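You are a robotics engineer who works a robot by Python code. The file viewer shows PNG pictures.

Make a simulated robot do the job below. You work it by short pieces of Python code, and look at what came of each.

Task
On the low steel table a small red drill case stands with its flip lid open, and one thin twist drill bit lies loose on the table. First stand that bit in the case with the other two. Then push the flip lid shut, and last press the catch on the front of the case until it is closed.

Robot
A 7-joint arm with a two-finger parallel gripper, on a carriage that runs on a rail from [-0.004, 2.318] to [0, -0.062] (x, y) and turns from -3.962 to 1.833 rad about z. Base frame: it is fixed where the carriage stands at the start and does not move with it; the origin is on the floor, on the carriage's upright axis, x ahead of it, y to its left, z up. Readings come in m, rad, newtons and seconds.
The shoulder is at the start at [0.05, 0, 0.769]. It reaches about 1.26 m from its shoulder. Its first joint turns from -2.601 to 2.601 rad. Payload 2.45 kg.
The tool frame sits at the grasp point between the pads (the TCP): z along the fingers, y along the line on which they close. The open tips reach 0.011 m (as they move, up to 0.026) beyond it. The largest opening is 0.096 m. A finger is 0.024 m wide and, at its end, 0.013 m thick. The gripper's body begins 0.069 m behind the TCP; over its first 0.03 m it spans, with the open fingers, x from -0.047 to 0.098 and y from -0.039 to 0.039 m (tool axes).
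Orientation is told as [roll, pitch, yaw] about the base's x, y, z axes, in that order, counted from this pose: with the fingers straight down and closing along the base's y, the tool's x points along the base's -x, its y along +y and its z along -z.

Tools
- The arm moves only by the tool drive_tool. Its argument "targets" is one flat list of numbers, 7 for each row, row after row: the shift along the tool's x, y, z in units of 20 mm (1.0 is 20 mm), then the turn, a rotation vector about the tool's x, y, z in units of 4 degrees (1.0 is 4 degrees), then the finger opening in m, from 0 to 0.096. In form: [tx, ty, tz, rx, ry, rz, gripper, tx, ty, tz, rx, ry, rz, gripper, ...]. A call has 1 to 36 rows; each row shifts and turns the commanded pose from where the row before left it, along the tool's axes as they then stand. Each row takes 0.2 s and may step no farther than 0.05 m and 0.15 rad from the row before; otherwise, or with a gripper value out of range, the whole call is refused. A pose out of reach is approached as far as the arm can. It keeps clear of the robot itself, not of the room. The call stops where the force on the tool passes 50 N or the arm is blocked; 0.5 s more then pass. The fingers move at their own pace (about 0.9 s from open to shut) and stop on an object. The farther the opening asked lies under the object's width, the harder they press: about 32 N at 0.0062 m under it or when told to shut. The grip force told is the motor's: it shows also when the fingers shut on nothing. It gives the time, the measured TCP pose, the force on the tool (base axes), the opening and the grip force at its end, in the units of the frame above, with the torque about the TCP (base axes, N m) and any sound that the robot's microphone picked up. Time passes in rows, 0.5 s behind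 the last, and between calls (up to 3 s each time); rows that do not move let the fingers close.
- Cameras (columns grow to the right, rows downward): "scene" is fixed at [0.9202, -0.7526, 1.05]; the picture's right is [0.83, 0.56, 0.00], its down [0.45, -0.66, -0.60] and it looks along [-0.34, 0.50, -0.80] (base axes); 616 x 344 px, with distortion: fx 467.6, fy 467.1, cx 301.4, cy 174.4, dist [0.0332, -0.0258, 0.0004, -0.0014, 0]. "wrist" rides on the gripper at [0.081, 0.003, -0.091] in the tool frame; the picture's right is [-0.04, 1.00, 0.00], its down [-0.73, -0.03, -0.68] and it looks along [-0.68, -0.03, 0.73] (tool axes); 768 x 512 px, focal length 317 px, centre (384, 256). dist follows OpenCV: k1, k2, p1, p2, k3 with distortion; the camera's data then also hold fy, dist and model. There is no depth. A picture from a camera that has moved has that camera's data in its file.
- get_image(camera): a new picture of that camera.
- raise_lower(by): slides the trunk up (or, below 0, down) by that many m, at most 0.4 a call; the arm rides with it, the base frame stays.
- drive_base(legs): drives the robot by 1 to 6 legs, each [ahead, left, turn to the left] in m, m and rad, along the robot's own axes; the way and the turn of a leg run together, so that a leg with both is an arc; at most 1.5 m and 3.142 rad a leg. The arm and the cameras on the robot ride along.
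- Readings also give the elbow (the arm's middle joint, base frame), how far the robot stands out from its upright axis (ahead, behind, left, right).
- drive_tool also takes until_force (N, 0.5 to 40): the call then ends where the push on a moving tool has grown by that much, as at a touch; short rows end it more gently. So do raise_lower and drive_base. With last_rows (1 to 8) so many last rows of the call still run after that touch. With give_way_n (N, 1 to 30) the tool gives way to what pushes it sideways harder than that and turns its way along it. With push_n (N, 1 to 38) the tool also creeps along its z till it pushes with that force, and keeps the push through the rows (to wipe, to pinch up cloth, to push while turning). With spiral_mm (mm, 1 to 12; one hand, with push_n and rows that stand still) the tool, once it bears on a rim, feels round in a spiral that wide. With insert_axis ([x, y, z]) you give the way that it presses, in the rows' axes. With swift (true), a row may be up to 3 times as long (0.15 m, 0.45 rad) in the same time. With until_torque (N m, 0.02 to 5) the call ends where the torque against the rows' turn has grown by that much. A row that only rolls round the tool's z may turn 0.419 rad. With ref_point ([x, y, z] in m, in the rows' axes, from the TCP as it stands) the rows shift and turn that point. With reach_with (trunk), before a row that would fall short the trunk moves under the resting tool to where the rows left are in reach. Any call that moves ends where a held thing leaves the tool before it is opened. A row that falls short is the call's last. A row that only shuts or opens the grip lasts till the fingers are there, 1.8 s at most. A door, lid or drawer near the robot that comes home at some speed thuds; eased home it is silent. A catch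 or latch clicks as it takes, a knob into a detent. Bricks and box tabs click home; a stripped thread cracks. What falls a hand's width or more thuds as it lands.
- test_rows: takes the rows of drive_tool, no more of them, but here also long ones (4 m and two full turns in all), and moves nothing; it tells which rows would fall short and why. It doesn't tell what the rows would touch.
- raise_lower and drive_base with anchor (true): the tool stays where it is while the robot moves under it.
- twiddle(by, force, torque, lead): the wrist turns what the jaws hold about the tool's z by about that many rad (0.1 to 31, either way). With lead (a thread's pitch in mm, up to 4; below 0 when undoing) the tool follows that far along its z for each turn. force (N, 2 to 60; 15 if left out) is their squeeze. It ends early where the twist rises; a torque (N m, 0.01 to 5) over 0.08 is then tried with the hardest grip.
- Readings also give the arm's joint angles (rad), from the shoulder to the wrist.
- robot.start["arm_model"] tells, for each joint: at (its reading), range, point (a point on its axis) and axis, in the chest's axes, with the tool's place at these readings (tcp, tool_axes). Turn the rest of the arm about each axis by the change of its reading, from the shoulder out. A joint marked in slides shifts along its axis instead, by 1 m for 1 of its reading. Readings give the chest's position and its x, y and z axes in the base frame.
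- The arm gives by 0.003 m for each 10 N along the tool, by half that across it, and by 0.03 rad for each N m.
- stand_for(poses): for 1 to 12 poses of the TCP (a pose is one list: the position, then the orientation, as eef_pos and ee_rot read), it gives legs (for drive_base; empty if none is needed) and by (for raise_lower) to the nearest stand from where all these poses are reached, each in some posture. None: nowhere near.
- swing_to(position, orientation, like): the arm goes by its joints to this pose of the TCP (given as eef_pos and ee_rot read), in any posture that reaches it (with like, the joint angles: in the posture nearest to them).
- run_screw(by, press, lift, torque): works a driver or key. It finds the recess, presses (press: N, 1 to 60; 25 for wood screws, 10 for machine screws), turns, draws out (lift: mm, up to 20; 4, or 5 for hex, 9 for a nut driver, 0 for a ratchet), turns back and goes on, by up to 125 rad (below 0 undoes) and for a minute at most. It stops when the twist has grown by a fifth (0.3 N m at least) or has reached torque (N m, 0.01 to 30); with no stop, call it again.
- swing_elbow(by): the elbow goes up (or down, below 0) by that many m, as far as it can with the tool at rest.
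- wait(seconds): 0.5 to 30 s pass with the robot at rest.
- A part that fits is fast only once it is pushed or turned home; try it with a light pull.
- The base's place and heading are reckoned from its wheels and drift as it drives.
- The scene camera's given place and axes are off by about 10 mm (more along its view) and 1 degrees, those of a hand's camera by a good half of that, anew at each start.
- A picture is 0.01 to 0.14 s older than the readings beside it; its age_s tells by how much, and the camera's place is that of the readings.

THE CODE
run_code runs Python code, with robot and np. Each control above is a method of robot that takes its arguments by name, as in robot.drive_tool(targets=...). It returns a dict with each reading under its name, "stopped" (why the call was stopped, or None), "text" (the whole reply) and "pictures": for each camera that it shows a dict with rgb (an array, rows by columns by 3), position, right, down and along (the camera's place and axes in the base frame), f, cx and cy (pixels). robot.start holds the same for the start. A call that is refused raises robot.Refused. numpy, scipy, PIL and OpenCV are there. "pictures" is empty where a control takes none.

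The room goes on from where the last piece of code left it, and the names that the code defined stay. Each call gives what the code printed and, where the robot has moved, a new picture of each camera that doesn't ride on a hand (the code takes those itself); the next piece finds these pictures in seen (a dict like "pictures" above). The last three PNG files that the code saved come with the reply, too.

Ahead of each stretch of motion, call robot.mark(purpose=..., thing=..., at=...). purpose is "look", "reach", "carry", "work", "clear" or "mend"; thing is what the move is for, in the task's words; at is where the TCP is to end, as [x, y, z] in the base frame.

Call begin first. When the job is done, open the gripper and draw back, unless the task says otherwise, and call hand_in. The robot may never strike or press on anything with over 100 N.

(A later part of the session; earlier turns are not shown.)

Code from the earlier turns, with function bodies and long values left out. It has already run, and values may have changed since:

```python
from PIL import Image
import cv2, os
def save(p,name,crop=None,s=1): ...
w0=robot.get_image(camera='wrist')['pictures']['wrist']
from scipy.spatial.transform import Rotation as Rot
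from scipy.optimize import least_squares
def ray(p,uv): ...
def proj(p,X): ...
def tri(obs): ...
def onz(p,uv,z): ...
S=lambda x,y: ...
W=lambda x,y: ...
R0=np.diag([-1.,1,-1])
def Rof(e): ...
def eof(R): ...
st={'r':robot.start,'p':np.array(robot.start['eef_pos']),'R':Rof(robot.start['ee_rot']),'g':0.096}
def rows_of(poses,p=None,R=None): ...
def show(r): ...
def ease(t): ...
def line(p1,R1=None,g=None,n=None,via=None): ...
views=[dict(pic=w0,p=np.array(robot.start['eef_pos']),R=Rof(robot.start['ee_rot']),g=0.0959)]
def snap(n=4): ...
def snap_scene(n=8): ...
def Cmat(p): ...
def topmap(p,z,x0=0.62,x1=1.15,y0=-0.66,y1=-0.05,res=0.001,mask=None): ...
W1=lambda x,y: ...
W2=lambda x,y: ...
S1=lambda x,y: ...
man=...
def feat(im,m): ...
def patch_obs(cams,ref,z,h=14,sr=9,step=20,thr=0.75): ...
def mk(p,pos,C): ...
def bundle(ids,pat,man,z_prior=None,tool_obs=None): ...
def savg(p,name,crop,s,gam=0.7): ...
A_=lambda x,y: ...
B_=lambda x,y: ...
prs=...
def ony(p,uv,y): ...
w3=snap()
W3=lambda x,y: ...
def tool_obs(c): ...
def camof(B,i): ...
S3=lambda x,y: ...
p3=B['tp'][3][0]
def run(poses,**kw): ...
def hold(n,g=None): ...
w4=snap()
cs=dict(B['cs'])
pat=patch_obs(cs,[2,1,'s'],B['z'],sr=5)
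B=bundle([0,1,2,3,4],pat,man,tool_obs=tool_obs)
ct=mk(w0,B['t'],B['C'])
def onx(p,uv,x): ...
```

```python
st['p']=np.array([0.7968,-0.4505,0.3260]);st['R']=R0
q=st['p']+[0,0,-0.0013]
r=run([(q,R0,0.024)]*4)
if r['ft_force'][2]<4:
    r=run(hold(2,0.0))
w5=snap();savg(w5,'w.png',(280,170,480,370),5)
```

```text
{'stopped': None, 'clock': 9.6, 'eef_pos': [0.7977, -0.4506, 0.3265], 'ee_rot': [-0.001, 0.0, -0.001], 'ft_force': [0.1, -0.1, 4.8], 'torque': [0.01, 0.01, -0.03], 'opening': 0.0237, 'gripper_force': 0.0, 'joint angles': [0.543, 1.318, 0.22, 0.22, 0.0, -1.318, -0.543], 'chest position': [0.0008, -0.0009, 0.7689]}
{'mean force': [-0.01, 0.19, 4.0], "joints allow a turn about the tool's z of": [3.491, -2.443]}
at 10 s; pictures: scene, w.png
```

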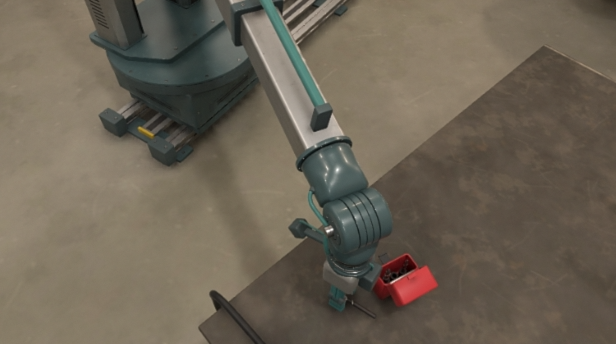

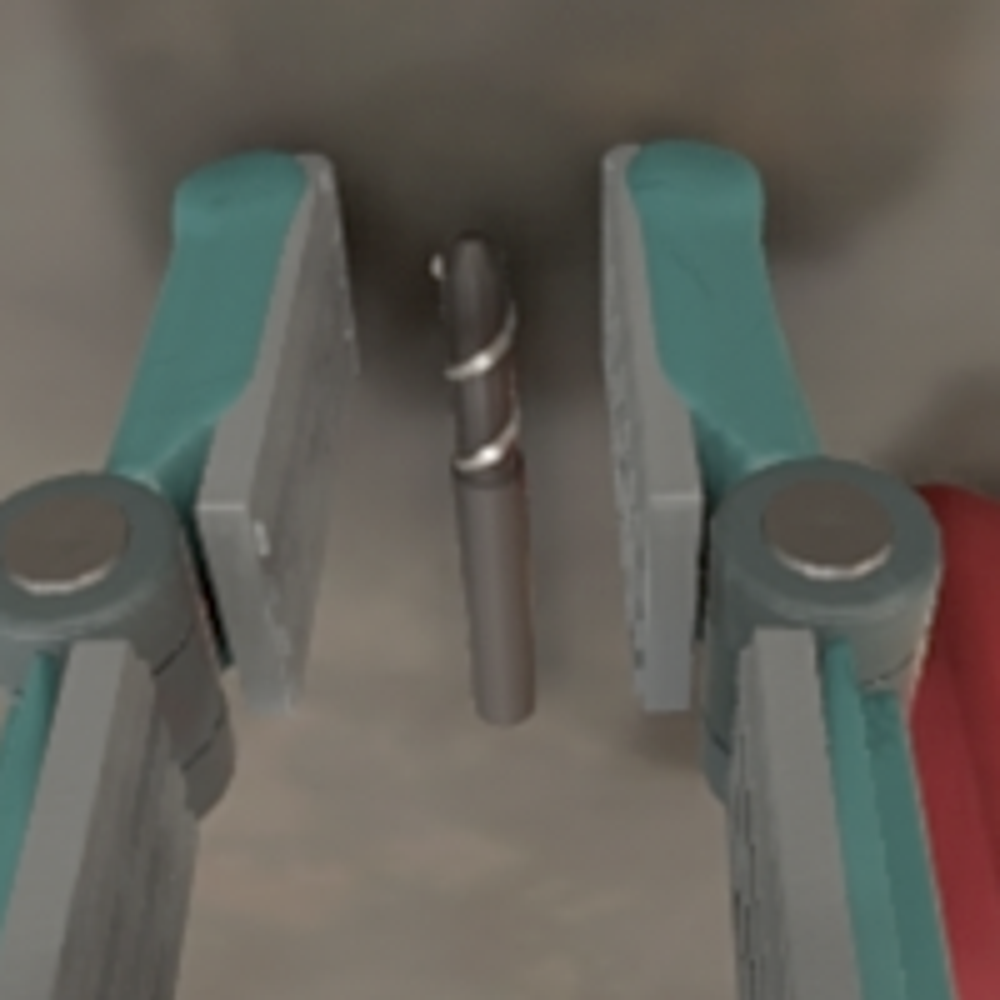

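```python
q=st['p']+[-0.002,0,0.0011]
r=run([(q,R0,0.024)]*2+[(q,R0,0.0)]*3)
w6=snap();savg(w6,'w.png',(280,170,480,370),5)
```

```text
{'stopped': None, 'clock': 11.1, 'eef_pos': [0.7955, -0.4499, 0.3255], 'ee_rot': [-0.001, 0.0, -0.001], 'ft_force': [0.3, -0.5, 0.6], 'torque': [-0.02, 0.0, -0.01], 'opening': 0.0057, 'gripper_force': 30.7, 'joint angles': [0.545, 1.316, 0.22, 0.22, 0.0, -1.316, -0.545], 'chest position': [0.001, -0.001, 0.7689]}
{'mean force': [0.07, 0.03, 1.48], "joints allow a turn about the tool's z of": [3.491, -2.443]}
at 11 s; pictures: scene, w.png
```

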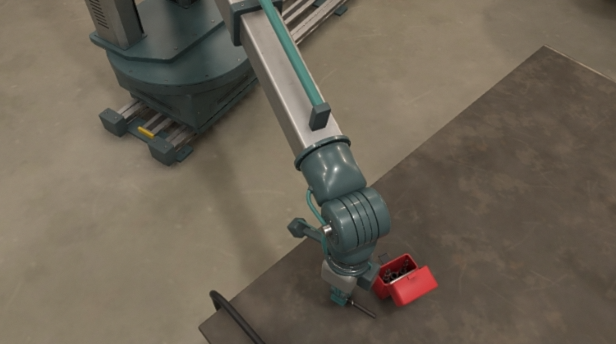

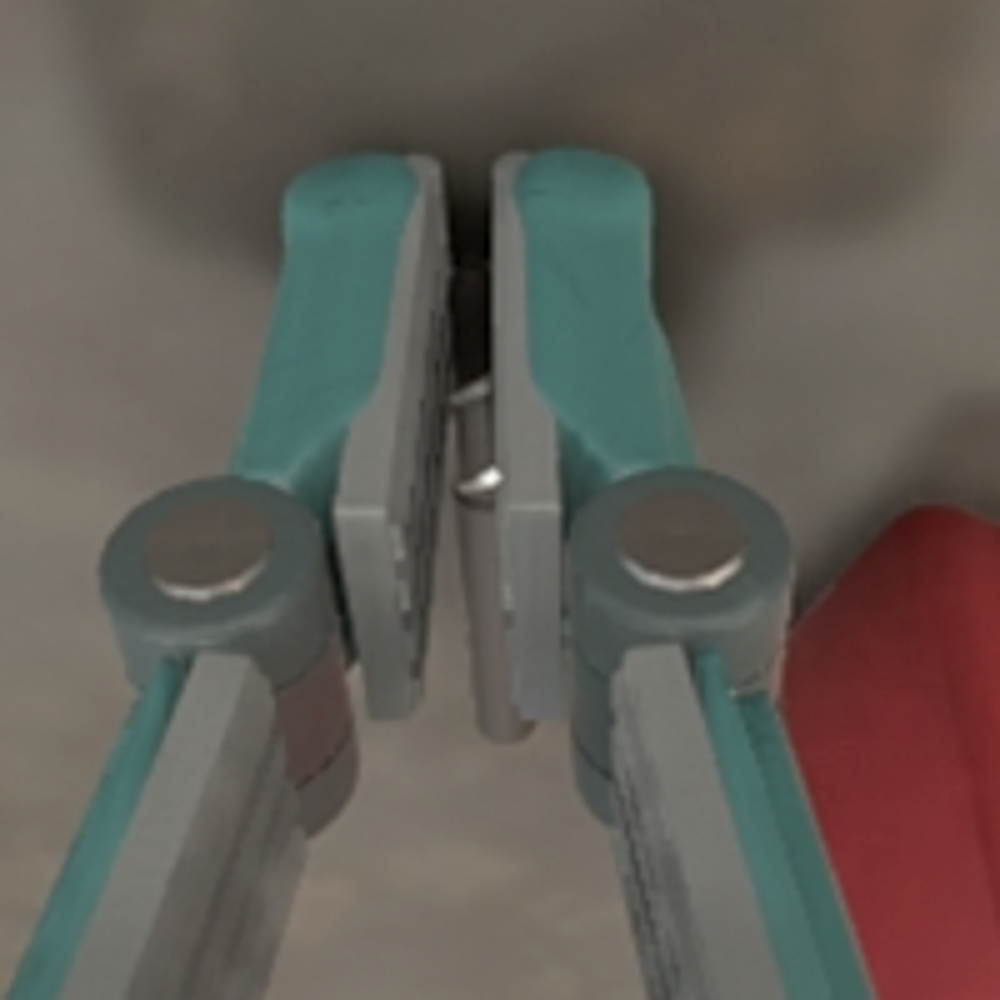

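```python
def tool_obs(c):
    r=[]
    for k,(a,b) in enumerate(prs):
        Pa,Pb=ony(c,a,-0.0495),ony(c,b,0.0495);r+=[(Pa[0]-Pb[0])/0.0005,(Pa[2]-Pb[2])/0.0005]
        if k==2: r+=[((Pa[0]+Pb[0])/2+0.001)/0.002,((Pa[2]+Pb[2])/2-0.0103)/0.002]
    return np.array(r)
B=bundle([0,1,2,3,4],pat,man,tool_obs=tool_obs,z_prior=(0.3003,0.0007))
print({k:B['M'][k] for k in ('sock','ltip','rtip','btip','bend')})
print('machine',onz(B['cs'][1],(575,370),0.3),onz(B['cs'][1],(767,355),0.3))
am=robot.start['arm_model']
def fk(q,chest=np.array([0.001,-0.001,0.7689])):
    R=np.eye(3);t=np.zeros(3)
    for i in range(7):
        a=np.array(am['axis'][i]);p=np.array(am['point'][i]);d=q[i]-am['at'][i]
        if am['slides'][i]: Ri=np.eye(3);ti=a*d
        else: Ri=Rot.from_rotvec(a*d).as_matrix();ti=p-Ri@p
        t=t+R@ti;R=R@Ri
    return chest+t+R@np.array(am['tcp']),R@np.array(am['tool_axes']).T
def ik(p,R,q0):
    f=lambda q:np.r_[fk(q)[0]-p,0.3*Rot.from_matrix(fk(q)[1]@R.T).as_rotvec(),q[2]-q[3]]
    return least_squares(f,q0).x
def Rtool(az,tilt):
    az,tilt=np.radians([az,tilt]);h=np.array([np.cos(az),np.sin(az),0]);up=np.array([0,0,1.])
    z=h*np.cos(tilt)-up*np.sin(tilt);x=h*np.sin(tilt)+up*np.cos(tilt)
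    return np.c_[x,np.cross(z,x),z]
Rins=Rtool(-90,0);e_t=np.array([-0.064,0,0.0215])
sock=B['M']['sock']
pend=np.array([sock[0],sock[1],0.385])-Rins@e_t
from scipy.special import comb
def bez(P,s):
    n=len(P)-1;return sum(comb(n,i)*s**i*(1-s)**(n-i)*np.array(P[i]) for i in range(n+1))
p0=st['p'];ctrl=[p0,p0+[0,0,0.10],p0+[0,0,0.19],pend+[0,0,0.06],pend]
rv=Rot.from_matrix(R0.T@Rins).as_rotvec();N=30;carry=[]
q=np.array(st['r']['joint angles'])
for i in range(1,N+1):
    p=bez(ctrl,ease(i/N));R=R0@Rot.from_rotvec(rv*ease(np.clip((i-4)/(N-6),0,1))).as_matrix()
    carry.append((p,R,0.0));q=ik(p,R,q)
    if i%2==0: print(i,p,'end',p+R@e_t,q.round(2))
print(robot.test_rows(targets=rows_of(carry))['text'])
```

```text
rms 0.4942398498720104 n {0: 230, 1: 283, 2: 263, 3: 122, 4: 99, 's': 178}
handeye [ 6.69  5.18 -1.54 -4.18 -1.8  -8.42] [1.71 0.14 0.7  0.54 0.9  0.96]
scene [ -1.3 -10.5   4.2  17.4   6.8  -5.9] z 0.3002 0.65
[[ 0.48 -0.13  0.41  0.26 -0.05  0.44]
 [-0.81 -0.18  0.24  0.04 -0.    0.39]
 [ 0.56  0.12 -0.12 -0.46  0.36 -0.65]
 [ 0.08  0.27 -0.04  0.32 -0.39 -0.02]
 [-0.16  0.1  -0.36  0.49  0.04  0.02]]
{'sock': array([ 0.8556, -0.3832,  0.3354]), 'ltip': array([ 0.8468, -0.3983,  0.3713]), 'rtip': array([ 0.8636, -0.366 ,  0.3706]), 'btip': array([ 0.7931, -0.4501,  0.303 ]), 'bend': array([ 0.861 , -0.4499,  0.3069])}
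machine [ 1.2636 -0.0896  0.3   ] [1.2152 0.2349 0.3   ]
2 [ 0.7948 -0.4505  0.3302] end [ 0.8588 -0.4505  0.3087] [ 0.54  1.32  0.22  0.22 -0.   -1.32 -0.54]
4 [ 0.7948 -0.4505  0.343 ] end [ 0.8588 -0.4505  0.3215] [ 0.54  1.33  0.22  0.22 -0.   -1.33 -0.54]
6 [ 0.795  -0.4502  0.3632] end [ 0.8585 -0.4494  0.3403] [ 0.54  1.36  0.22  0.22 -0.03 -1.36 -0.55]
8 [ 0.7958 -0.4491  0.3889] end [ 0.8577 -0.4459  0.3621] [ 0.51  1.38  0.21  0.21 -0.11 -1.41 -0.58]
10 [ 0.7979 -0.446   0.4171] end [ 0.8565 -0.4399  0.3842] [ 0.48  1.41  0.22  0.22 -0.25 -1.47 -0.62]
12 [ 0.8022 -0.4396  0.4444] end [ 0.8553 -0.4312  0.4035] [ 0.43  1.43  0.22  0.22 -0.42 -1.52 -0.69]
14 [ 0.8093 -0.4293  0.4669] end [ 0.8544 -0.4203  0.4176] [ 0.37  1.43  0.22  0.22 -0.62 -1.56 -0.79]
16 [ 0.8188 -0.4154  0.4821] end [ 0.8543 -0.4084  0.4251] [ 0.31  1.41  0.22  0.22 -0.83 -1.58 -0.89]
18 [ 0.8295 -0.3998  0.4885] end [ 0.8549 -0.3974  0.426 ] [ 0.26  1.38  0.22  0.22 -1.04 -1.56 -0.98]
20 [ 0.8397 -0.3849  0.4868] end [ 0.8558 -0.3889  0.4214] [ 0.22  1.33  0.21  0.21 -1.23 -1.53 -1.07]
22 [ 0.8477 -0.3732  0.4793] end [ 0.8564 -0.3839  0.4132] [ 0.19  1.29  0.21  0.21 -1.4  -1.49 -1.13]
24 [ 0.8527 -0.3659  0.4689] end [ 0.8564 -0.3823  0.4035] [ 0.18  1.24  0.21  0.21 -1.52 -1.45 -1.17]
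26 [ 0.855  -0.3626  0.4588] end [ 0.8559 -0.3828  0.3943] [ 0.18  1.21  0.21  0.21 -1.61 -1.42 -1.19]
28 [ 0.8556 -0.3617  0.4516] end [ 0.8556 -0.3832  0.3876] [ 0.18  1.2   0.21  0.21 -1.64 -1.41 -1.2 ]
30 [ 0.8556 -0.3617  0.449 ] end [ 0.8556 -0.3832  0.385 ] [ 0.18  1.2   0.21  0.21 -1.64 -1.41 -1.19]
every row is in reach
at 11 s; pictures: scene
```

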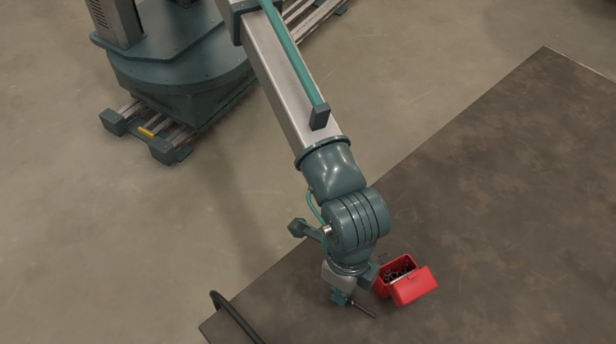

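```python
ctrl=[p0,p0+[-0.002,0,0.11],p0+[-0.005,0,0.20],pend+[-0.003,0,0.06],pend];N=32
carry=[(bez(ctrl,ease(i/N)),R0@Rot.from_rotvec(rv*ease(np.clip((i-6)/24,0,1))).as_matrix(),0.0) for i in range(1,N+1)]
robot.mark(purpose='carry',thing='loose drill bit',at=[0.8556,-0.3617,0.386])
r=run(carry)
w7=snap();save(w7,'w_full.png',None,2);savg(w7,'w.png',(300,260,460,420),7)
sc7=snap_scene();savg(sc7,'sc.png',(350,190,470,315),8)
```

```text
{'stopped': None, 'clock': 17.8, 'eef_pos': [0.8561, -0.3601, 0.4489], 'ee_rot': [-0.269, 1.568, 1.306], 'ft_force': [-0.4, 0.9, 0.4], 'torque': [-0.02, 0.0, -0.01], 'opening': 0.0057, 'gripper_force': 30.7, 'joint angles': [0.178, 1.199, 0.209, 0.209, -1.635, -1.401, -1.192], 'chest position': [0.001, -0.001, 0.7689]}
{"joints allow a turn about the tool's z of": [4.189, -1.745]}
at 18 s; pictures: scene, w_full.png, w.png, sc.png
```

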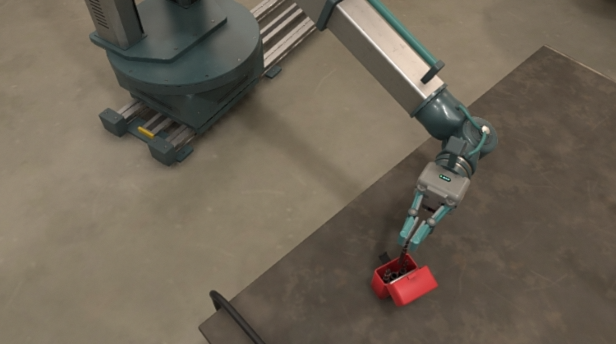

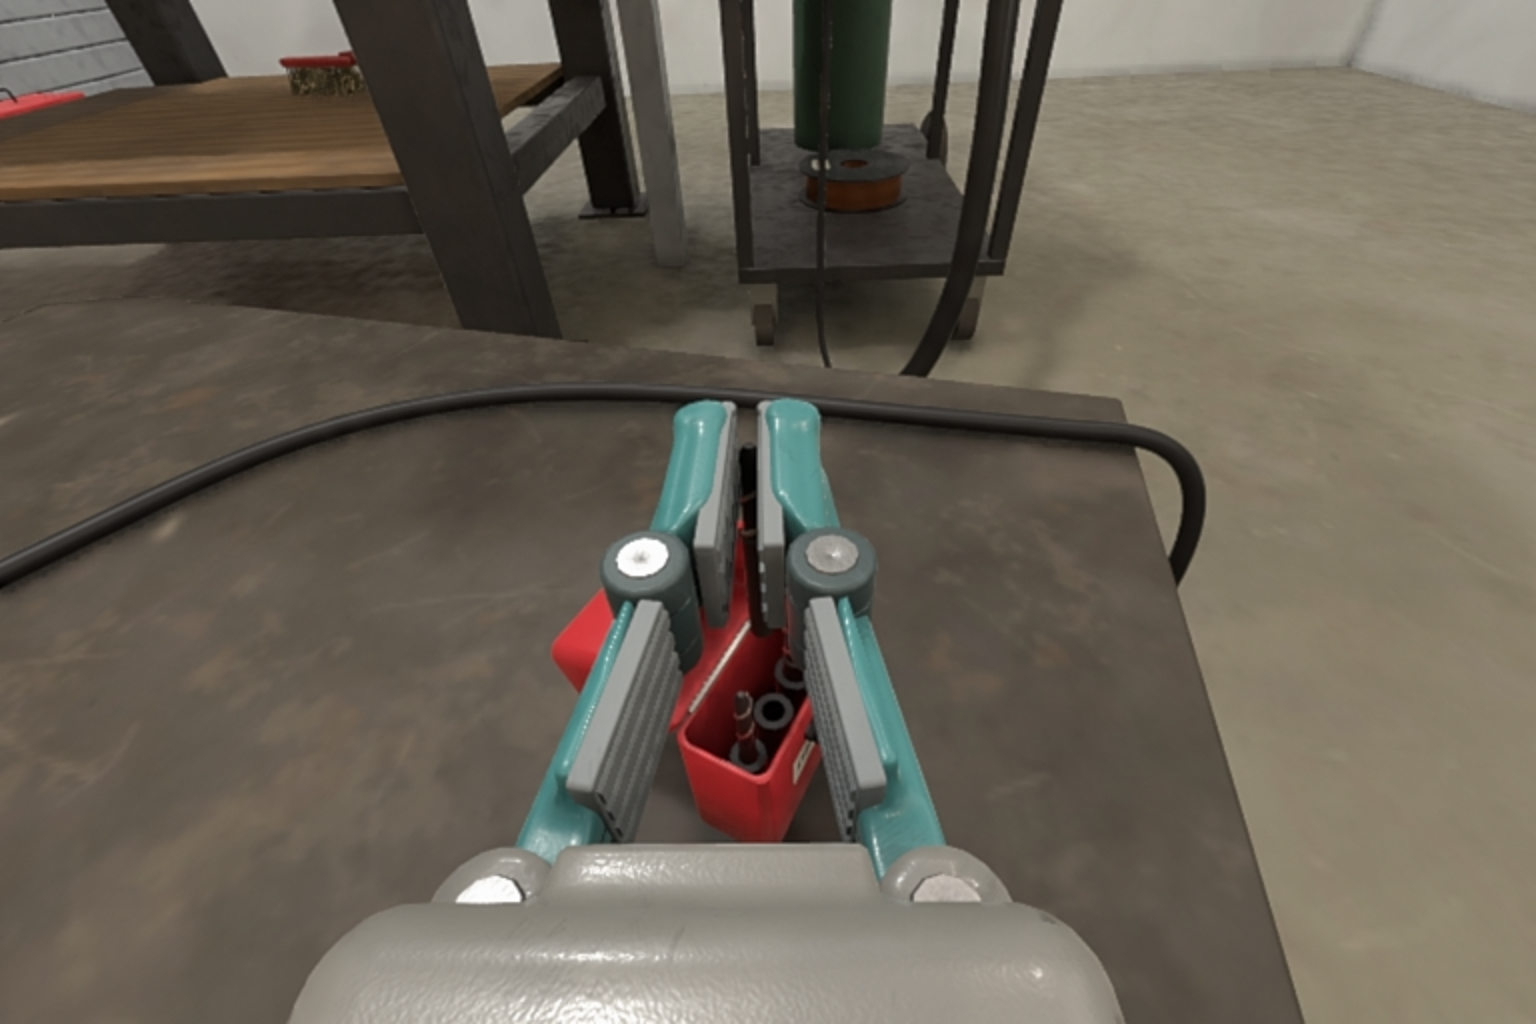

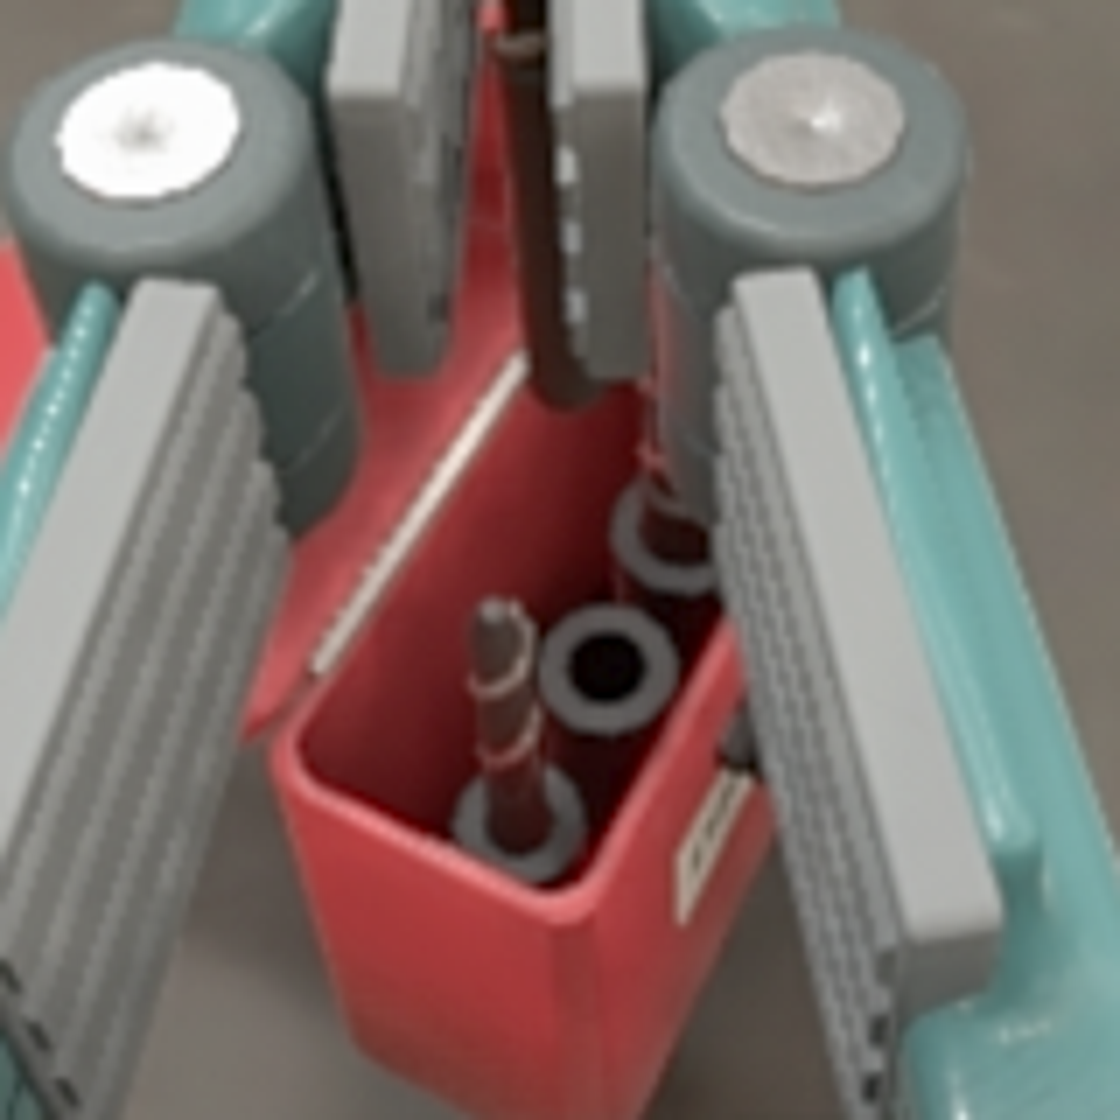

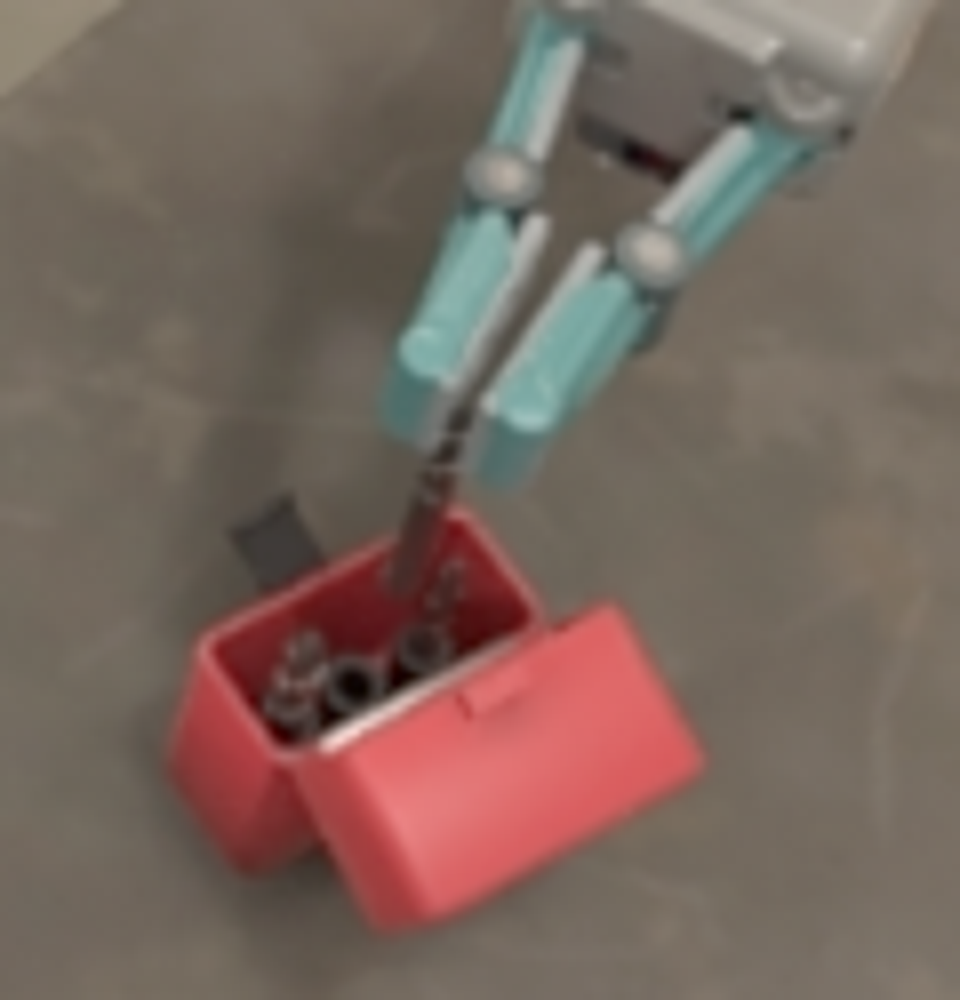

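```python
W7=lambda x,y:(300+x/7,260+y/7)
man['sock'][7]=W7(608,668);man['rtip'][7]=W7(492,610);man['hingeR'][7]=W7(316,670);man['labTR'][7]=W7(682,850)
cs=dict(B['cs']);cs[6]=camof(B,6);cs[7]=camof(B,7)
pat=patch_obs(cs,[2,1,'s'],B['z'],sr=7)
B=bundle([0,1,2,3,4,6,7],pat,man,tool_obs=tool_obs,z_prior=(0.3003,0.001))
pat=patch_obs(B['cs'],[2,1,'s'],B['z'],sr=3)
B=bundle([0,1,2,3,4,6,7],pat,man,tool_obs=tool_obs,z_prior=(0.3003,0.001))
for k,X in B['M'].items(): print(k,X,[np.round(proj(B['cs'][i],X)[0]-uv,1) for i,uv in man[k].items()])
p6,R6=B['tp'][6];p7,R7=B['tp'][7];zt=B['z']
e_w=onz(B['cs'][6],W3(505,743),zt+0.007);e_w[2]=zt+0.0035
t_w=B['M']['btip'].copy();t_w[2]=zt+0.0035
e_t=R6.T@(e_w-p6);t_t=R6.T@(t_w-p6);print('tool',e_t,t_t)
print('now end',p7+R7@e_t,'tip',p7+R7@t_t,'sock',B['M']['sock'],'tcp',p7,st['p'],Rot.from_matrix(R7@Rins.T).as_rotvec())
def circ(c,r,n=40): a=np.linspace(0,2*np.pi,n);return c+r*np.c_[np.cos(a),np.sin(a),0*a]
def overlay(pic,c,name,crop,s,polys,gam=0.7):
    im=Image.fromarray((255*(np.asarray(pic['rgb'])/255.)**gam).astype(np.uint8)).crop(crop);im=np.array(im.resize((im.width*s,im.height*s),Image.BICUBIC))
    for P in polys:
        uv=(proj(c,np.array(P))-crop[:2])*s;cv2.polylines(im,[uv.round().astype(np.int32)],False,(0,255,0),1,cv2.LINE_AA)
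    Image.fromarray(im).save(name)
sock=B['M']['sock']
polys=[circ(sock,0.0043),circ(sock,0.0073),circ(p7+R7@e_t,0.0035),[p7+R7@e_t,p7+R7@t_t]]
overlay(w7,B['cs'][7],'w.png',(345,290,425,390),11,polys,0.6);overlay(sc7,B['cs']['s'],'sc.png',(370,225,440,295),14,polys,0.6)
```

```text
rms 0.5567190877393211 n {0: 232, 1: 299, 2: 265, 3: 118, 4: 102, 6: 105, 7: 104, 's': 185}
handeye [ 7.18  5.3  -1.74 -4.58 -2.56 -8.39] [0.42 0.09 0.39 0.43 0.54 0.6 ]
scene [-1.  -9.5  5.4 16.4  5.6 -5.4] z 0.3004 0.35
[[ 0.4   0.18  0.38  0.02  0.17  0.33]
 [-0.82  0.07  0.3   0.16  0.3   0.41]
 [ 0.55  0.25 -0.07 -0.56  0.67 -0.65]
 [ 0.12  0.37 -0.02  0.16 -0.23 -0.22]
 [-0.19  0.2  -0.29  0.38  0.37 -0.08]
 [-0.24 -0.52  0.19  0.24 -1.61  0.05]
 [ 0.4  -0.28 -0.36  0.35  0.29  0.37]]
rms 0.5493377268248718 n {0: 229, 1: 289, 2: 263, 3: 117, 4: 99, 6: 106, 7: 103, 's': 177}
handeye [ 7.09  5.4  -1.51 -4.94 -3.17 -7.74] [0.42 0.09 0.39 0.44 0.55 0.61]
scene [-1.8 -9.9  5.  16.4  6.9 -5. ] z 0.3002 0.36
[[ 0.38  0.26  0.31 -0.14  0.22  0.01]
 [-0.86  0.09  0.31  0.15  0.21  0.41]
 [ 0.55  0.26 -0.02 -0.44  0.72 -0.69]
 [ 0.11  0.33  0.03  0.13  0.09 -0.1 ]
 [-0.18  0.18 -0.3   0.41  0.31  0.  ]
 [-0.19 -0.54  0.17  0.14 -1.54  0.14]
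 [ 0.39 -0.32 -0.36  0.4  -0.06  0.55]]
sock [ 0.8553 -0.3829  0.3352] [array([ 0.2, -0.5]), array([ 0.3, -0.2]), array([-0.1, -0. ]), array([-0.5, -0.4])]
ltip [ 0.8466 -0.3982  0.3714] [array([-0.2,  0.3]), array([-0.1, -0. ]), array([ 0.3, -0.1]), array([-0.1,  0.3])]
rtip [ 0.8631 -0.3668  0.3723] [array([-0.1,  1.9]), array([-0.5,  0.4]), array([-0.2,  0.2]), array([0.3, 0.5])]
hingeL [ 0.8581 -0.4113  0.3604] [array([ 0.3, -0.1]), array([-0.2, -0.1]), array([-0. ,  0.1]), array([ 0.1, -0.1])]
hingeR [ 0.8797 -0.3686  0.3601] [array([-0.1,  0.2]), array([-0.1, -0. ]), array([0.1, 0.1])]
hookL [ 0.8185 -0.3739  0.3504] [array([-0.2,  0.2]), array([ 0.3, -0.3]), array([0.1, 0.2]), array([-0.1,  0.1])]
hookR [ 0.8247 -0.3587  0.3508] [array([0. , 0.4]), array([0.2, 0.3]), array([-0.5, -1.2]), array([-0.2, -0.3])]
chL [ 0.8364 -0.3827  0.346 ] [array([-0.4, -0. ]), array([0.2, 0. ]), array([ 0.2, -0.1])]
chR [ 0.8436 -0.3677  0.3473] [array([ 0.4, -0. ]), array([-0.3, -0.1]), array([0.1, 0.3])]
labTL [ 0.8342 -0.3898  0.3405] [array([ 0.6, -0.1]), array([-0.5, -0.3]), array([0.1, 0.2]), array([0., 0.])]
labBL [ 0.8321 -0.3909  0.3282] [array([0.1, 0.1]), array([-0.3, -0.1]), array([0.1, 0.1]), array([ 0.1, -0.1])]
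labTR [ 0.8479 -0.3605  0.3419] [array([-0.4,  0. ]), array([-0.3, -0.1]), array([-0.4, -0.4]), array([0.2, 0.4]), array([-0. ,  0.4])]
nubL [ 0.8783 -0.4039  0.3922] [array([-0. , -0.1]), array([0.4, 0.2]), array([-0.6,  0.8])]
btip [ 0.7929 -0.45    0.303 ] [array([-0.1, -0.2]), array([0. , 0.1]), array([-0., -0.]), array([-0. , -0.2]), array([-0.1,  0.3]), array([ 0.1, -0.2])]
bend [ 0.8608 -0.4499  0.3069] [array([-0. ,  0.5]), array([0.2, 0.5]), array([0.1, 0.2]), array([ 0.2, -0.8]), array([-0.3, -0.3]), array([-0.1, -0.2])]
tool [-0.0662  0.0002  0.022 ] [0.0018 0.0002 0.022 ]
now end [ 0.8568 -0.3832  0.3827] tip [ 0.8568 -0.3833  0.4507] sock [ 0.8553 -0.3829  0.3352] tcp [ 0.8569 -0.3613  0.4489] [ 0.8556 -0.3617  0.449 ] [ 0.0024 -0.0014  0.0043]
at 18 s; pictures: w.png, sc.png
```

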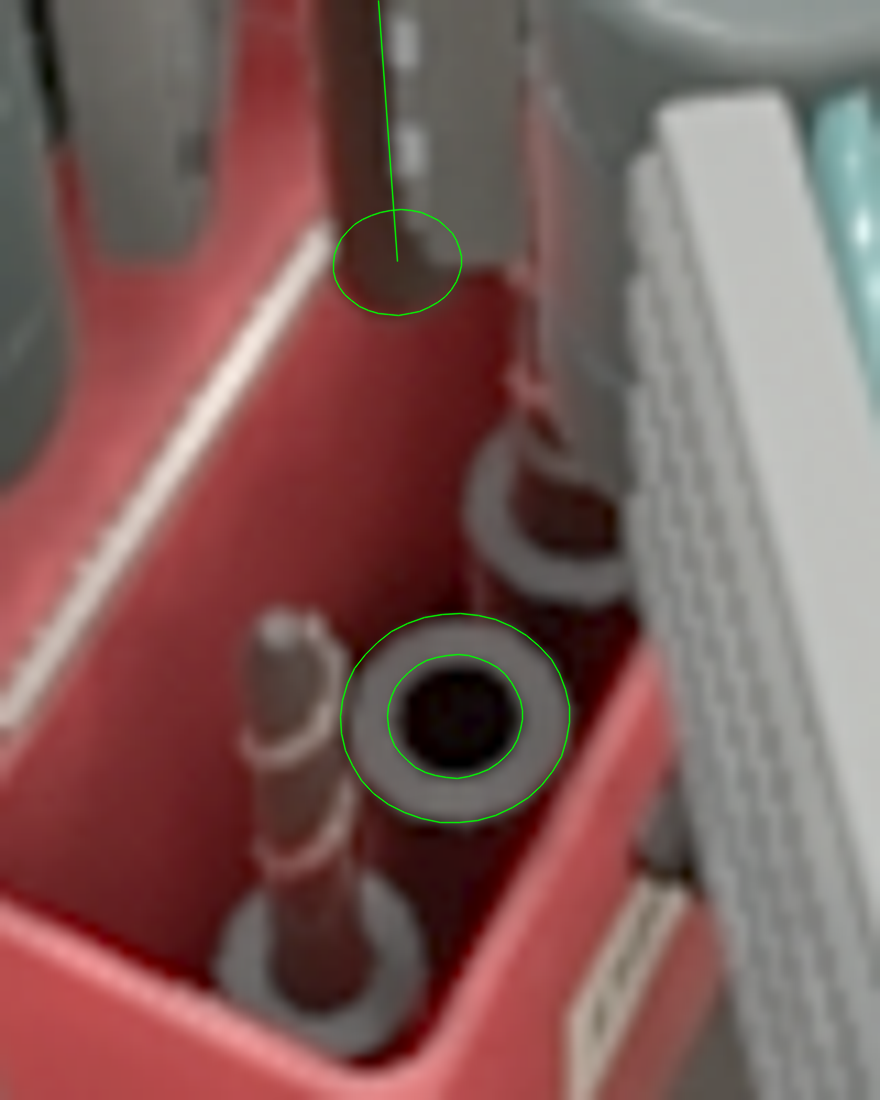

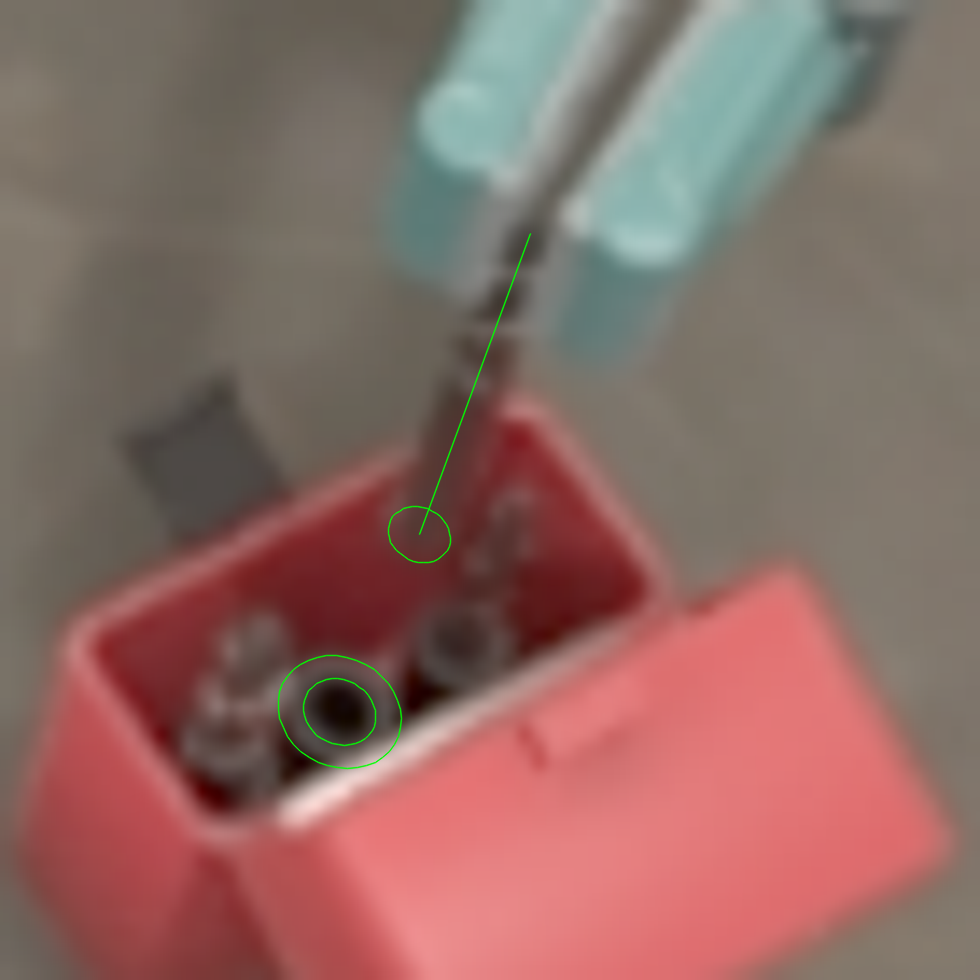

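```python
s7=onz(B['cs'][7],W7(608,668),sock[2]);d=s7+[0,0,0.004]-(p7+R7@e_t);print(d)
r=run(line(st['p']+d,n=6)+[(st['p']+d,Rins,0.0)])
w8=snap();sc8=snap_scene()
savg(w8,'w.png',(355,290,410,345),18,0.55);savg(sc8,'sc.png',(370,235,430,295),16,0.55);save(w8,'w_full.png',None,2)
```

```text
[-0.002   0.0006 -0.0434]
{'stopped': None, 'clock': 19.5, 'eef_pos': [0.8545, -0.3612, 0.4052], 'ee_rot': [-0.101, 1.569, 1.47], 'ft_force': [-0.9, 0.1, 0.2], 'torque': [-0.01, 0.01, -0.01], 'opening': 0.0057, 'gripper_force': 31.1, 'joint angles': [0.178, 1.152, 0.216, 0.216, -1.642, -1.405, -1.147], 'chest position': [0.001, -0.001, 0.7689]}
{"joints allow a turn about the tool's z of": [4.014, -1.745]}
at 19 s; pictures: scene, w.png, sc.png, w_full.png
```

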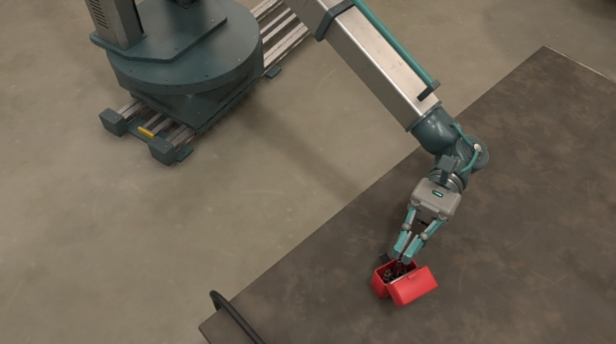

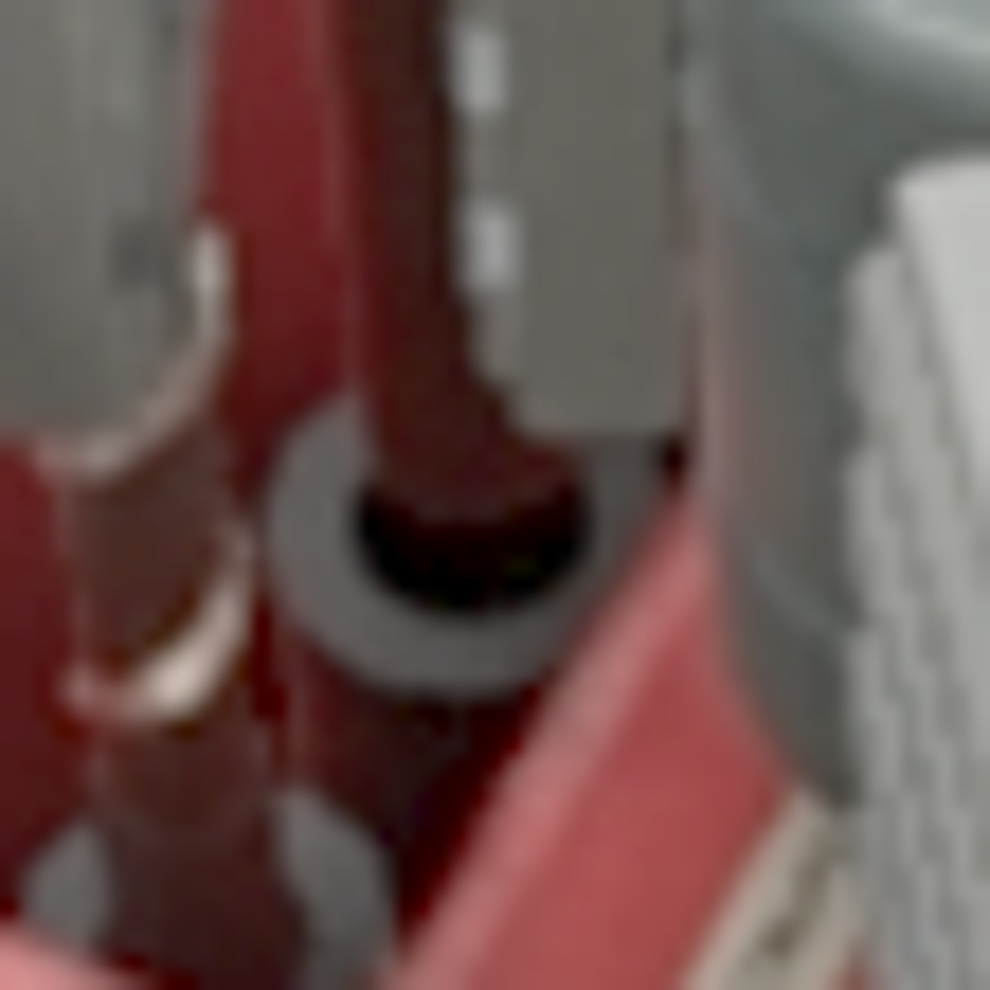

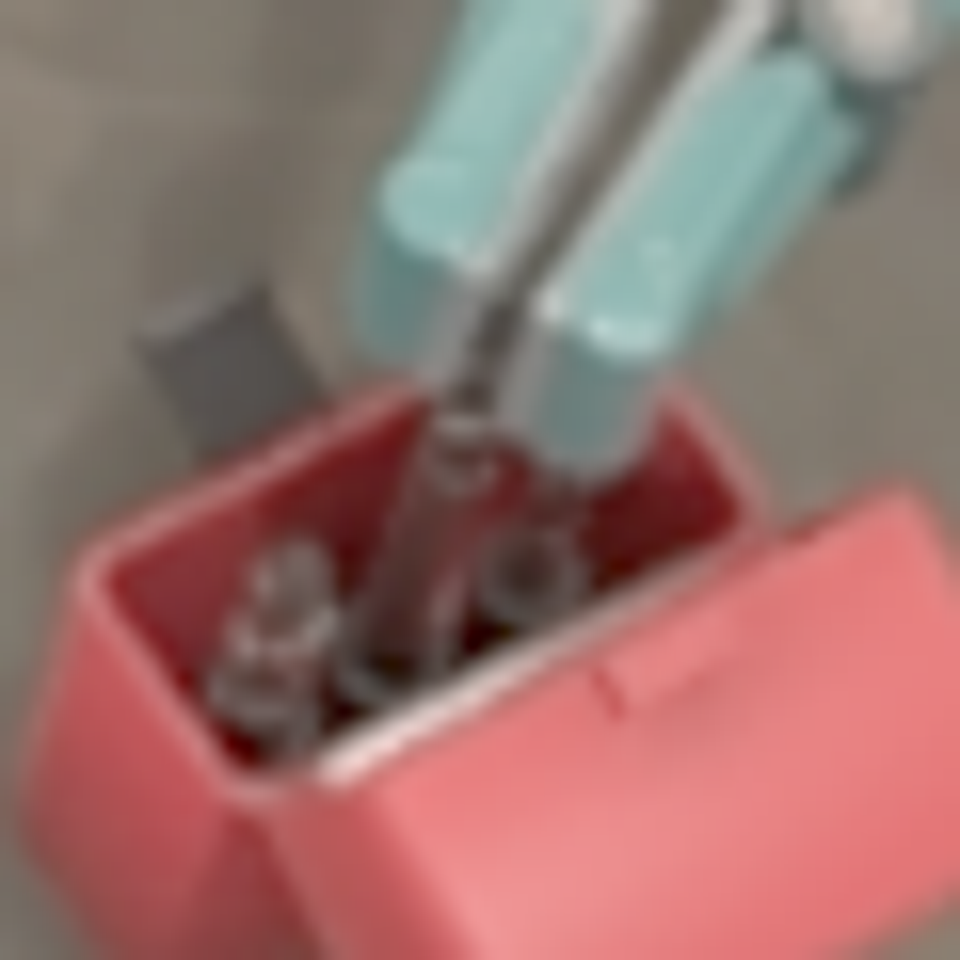

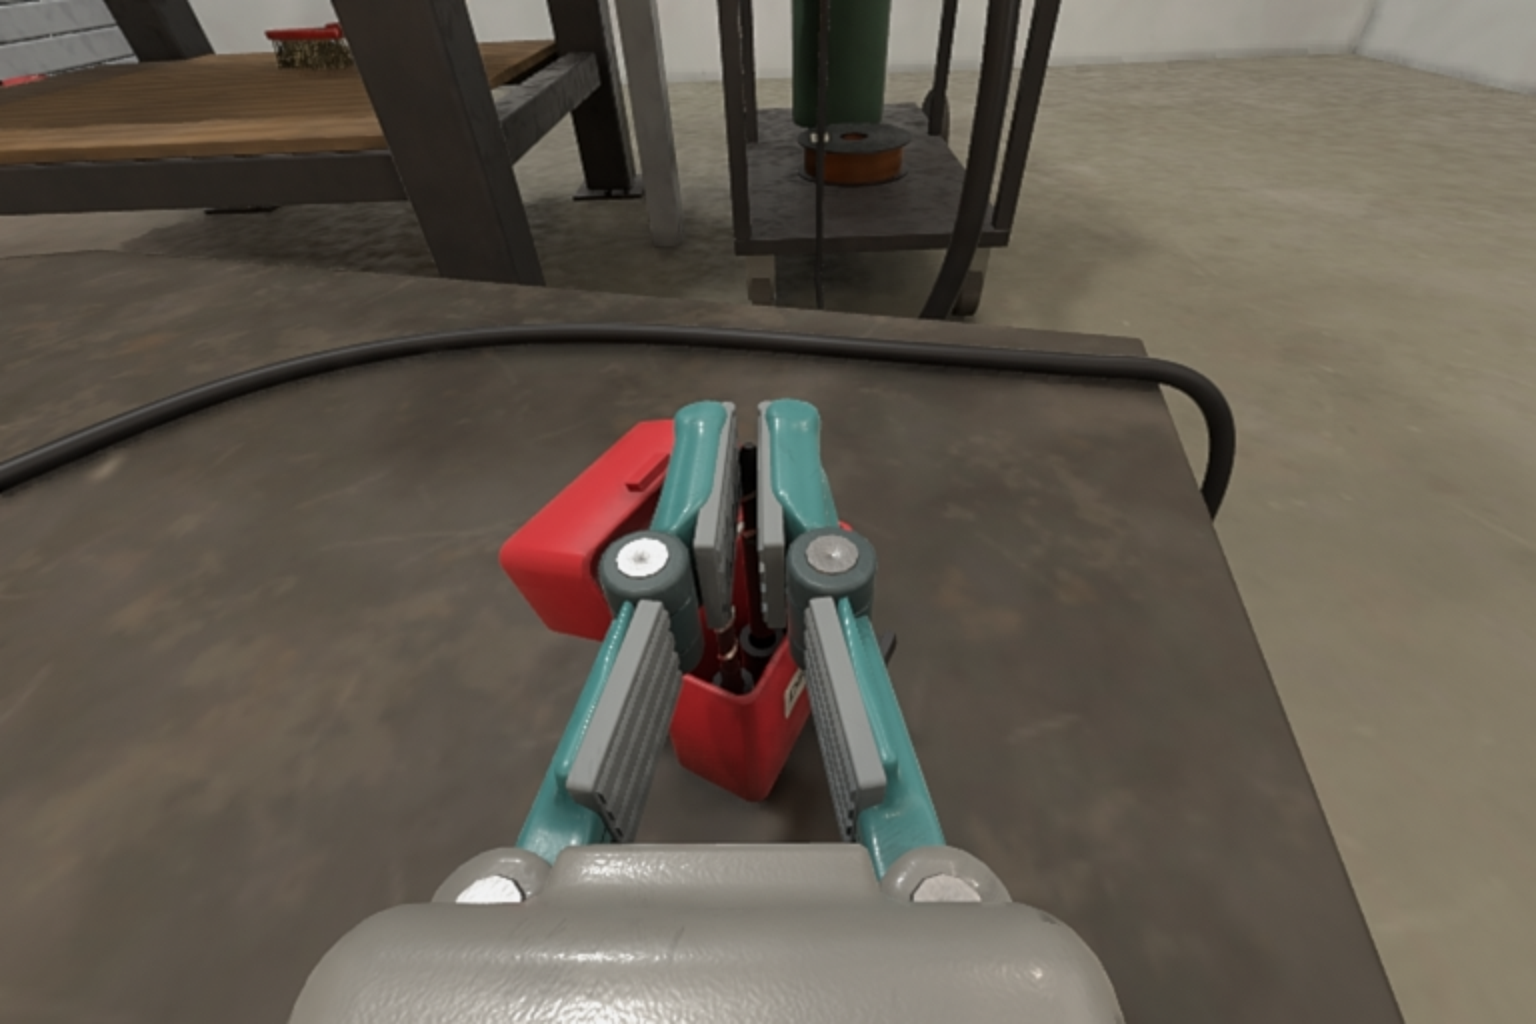

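```python
W8=lambda x,y:(355+x/18,290+y/18)
man['sock'][8]=W8(471,522);man['nubL'][8]=(667/2,455/2)
del man['nubL'][8]
cs=dict(B['cs']);cs[8]=camof(B,8)
pat=patch_obs(cs,[2,1,'s'],B['z'],sr=4)
B=bundle([0,1,2,3,4,6,7,8],pat,man,tool_obs=tool_obs,z_prior=(0.3003,0.001))
p8,R8=B['tp'][8];sock=B['M']['sock'];print(sock,[np.round(proj(B['cs'][i],sock)[0]-uv,1) for i,uv in man['sock'].items()])
p6,R6=B['tp'][6];zt=B['z']
e_w=onz(B['cs'][6],W3(505,743),zt+0.007);e_w[2]=zt+0.0035;e_t=R6.T@(e_w-p6)
s8=onz(B['cs'][8],W8(471,522),sock[2]);print('sock',s8,'end',p8+R8@e_t,'d',s8-(p8+R8@e_t),'tcp',p8,st['p'])
E=p8+R8@e_t;E2=E.copy();E2[2]=sock[2]
polys=[circ(s8,0.0068),circ(E,0.0035),circ(E2,0.0035),[E,p8+R8@t_t]]
overlay(w8,B['cs'][8],'w.png',(355,290,410,345),18,polys,0.55);overlay(sc8,B['cs']['s'],'sc.png',(370,235,430,295),16,polys,0.6)
```

```text
rms 0.5605613120617873 n {0: 231, 1: 290, 2: 265, 3: 121, 4: 100, 6: 105, 7: 104, 8: 102, 's': 185}
handeye [ 7.57  5.37 -1.7  -4.9  -3.04 -7.86] [0.35 0.08 0.33 0.4  0.47 0.52]
scene [ -2.1 -10.3   5.2  16.9   7.   -5. ] z 0.3004 0.28
[[ 0.39  0.28  0.35 -0.16  0.26  0.18]
 [-0.86  0.02  0.31 -0.09  0.22  0.43]
 [ 0.55  0.26 -0.05 -0.59  0.65 -0.59]
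 [ 0.1   0.34  0.02  0.11 -0.04 -0.03]
 [-0.18  0.19 -0.32  0.37  0.25  0.07]
 [-0.19 -0.54  0.17  0.1  -1.54  0.21]
 [ 0.08 -0.35 -0.56 -0.11 -0.01  0.01]
 [ 0.36  0.08  0.2   1.04  0.15  0.03]]
[ 0.8548 -0.3828  0.3351] [array([ 0.2, -0.6]), array([ 0.3, -0.4]), array([-0.1, -0. ]), array([-0.5, -0.2]), array([-0.2, -0.3])]
sock [ 0.8547 -0.3826  0.3351] end [ 0.8546 -0.383   0.3398] d [ 0.0001  0.0004 -0.0047] tcp [ 0.8547 -0.3613  0.4056] [ 0.8537 -0.3611  0.4056]
at 19 s; pictures: w.png, sc.png
```

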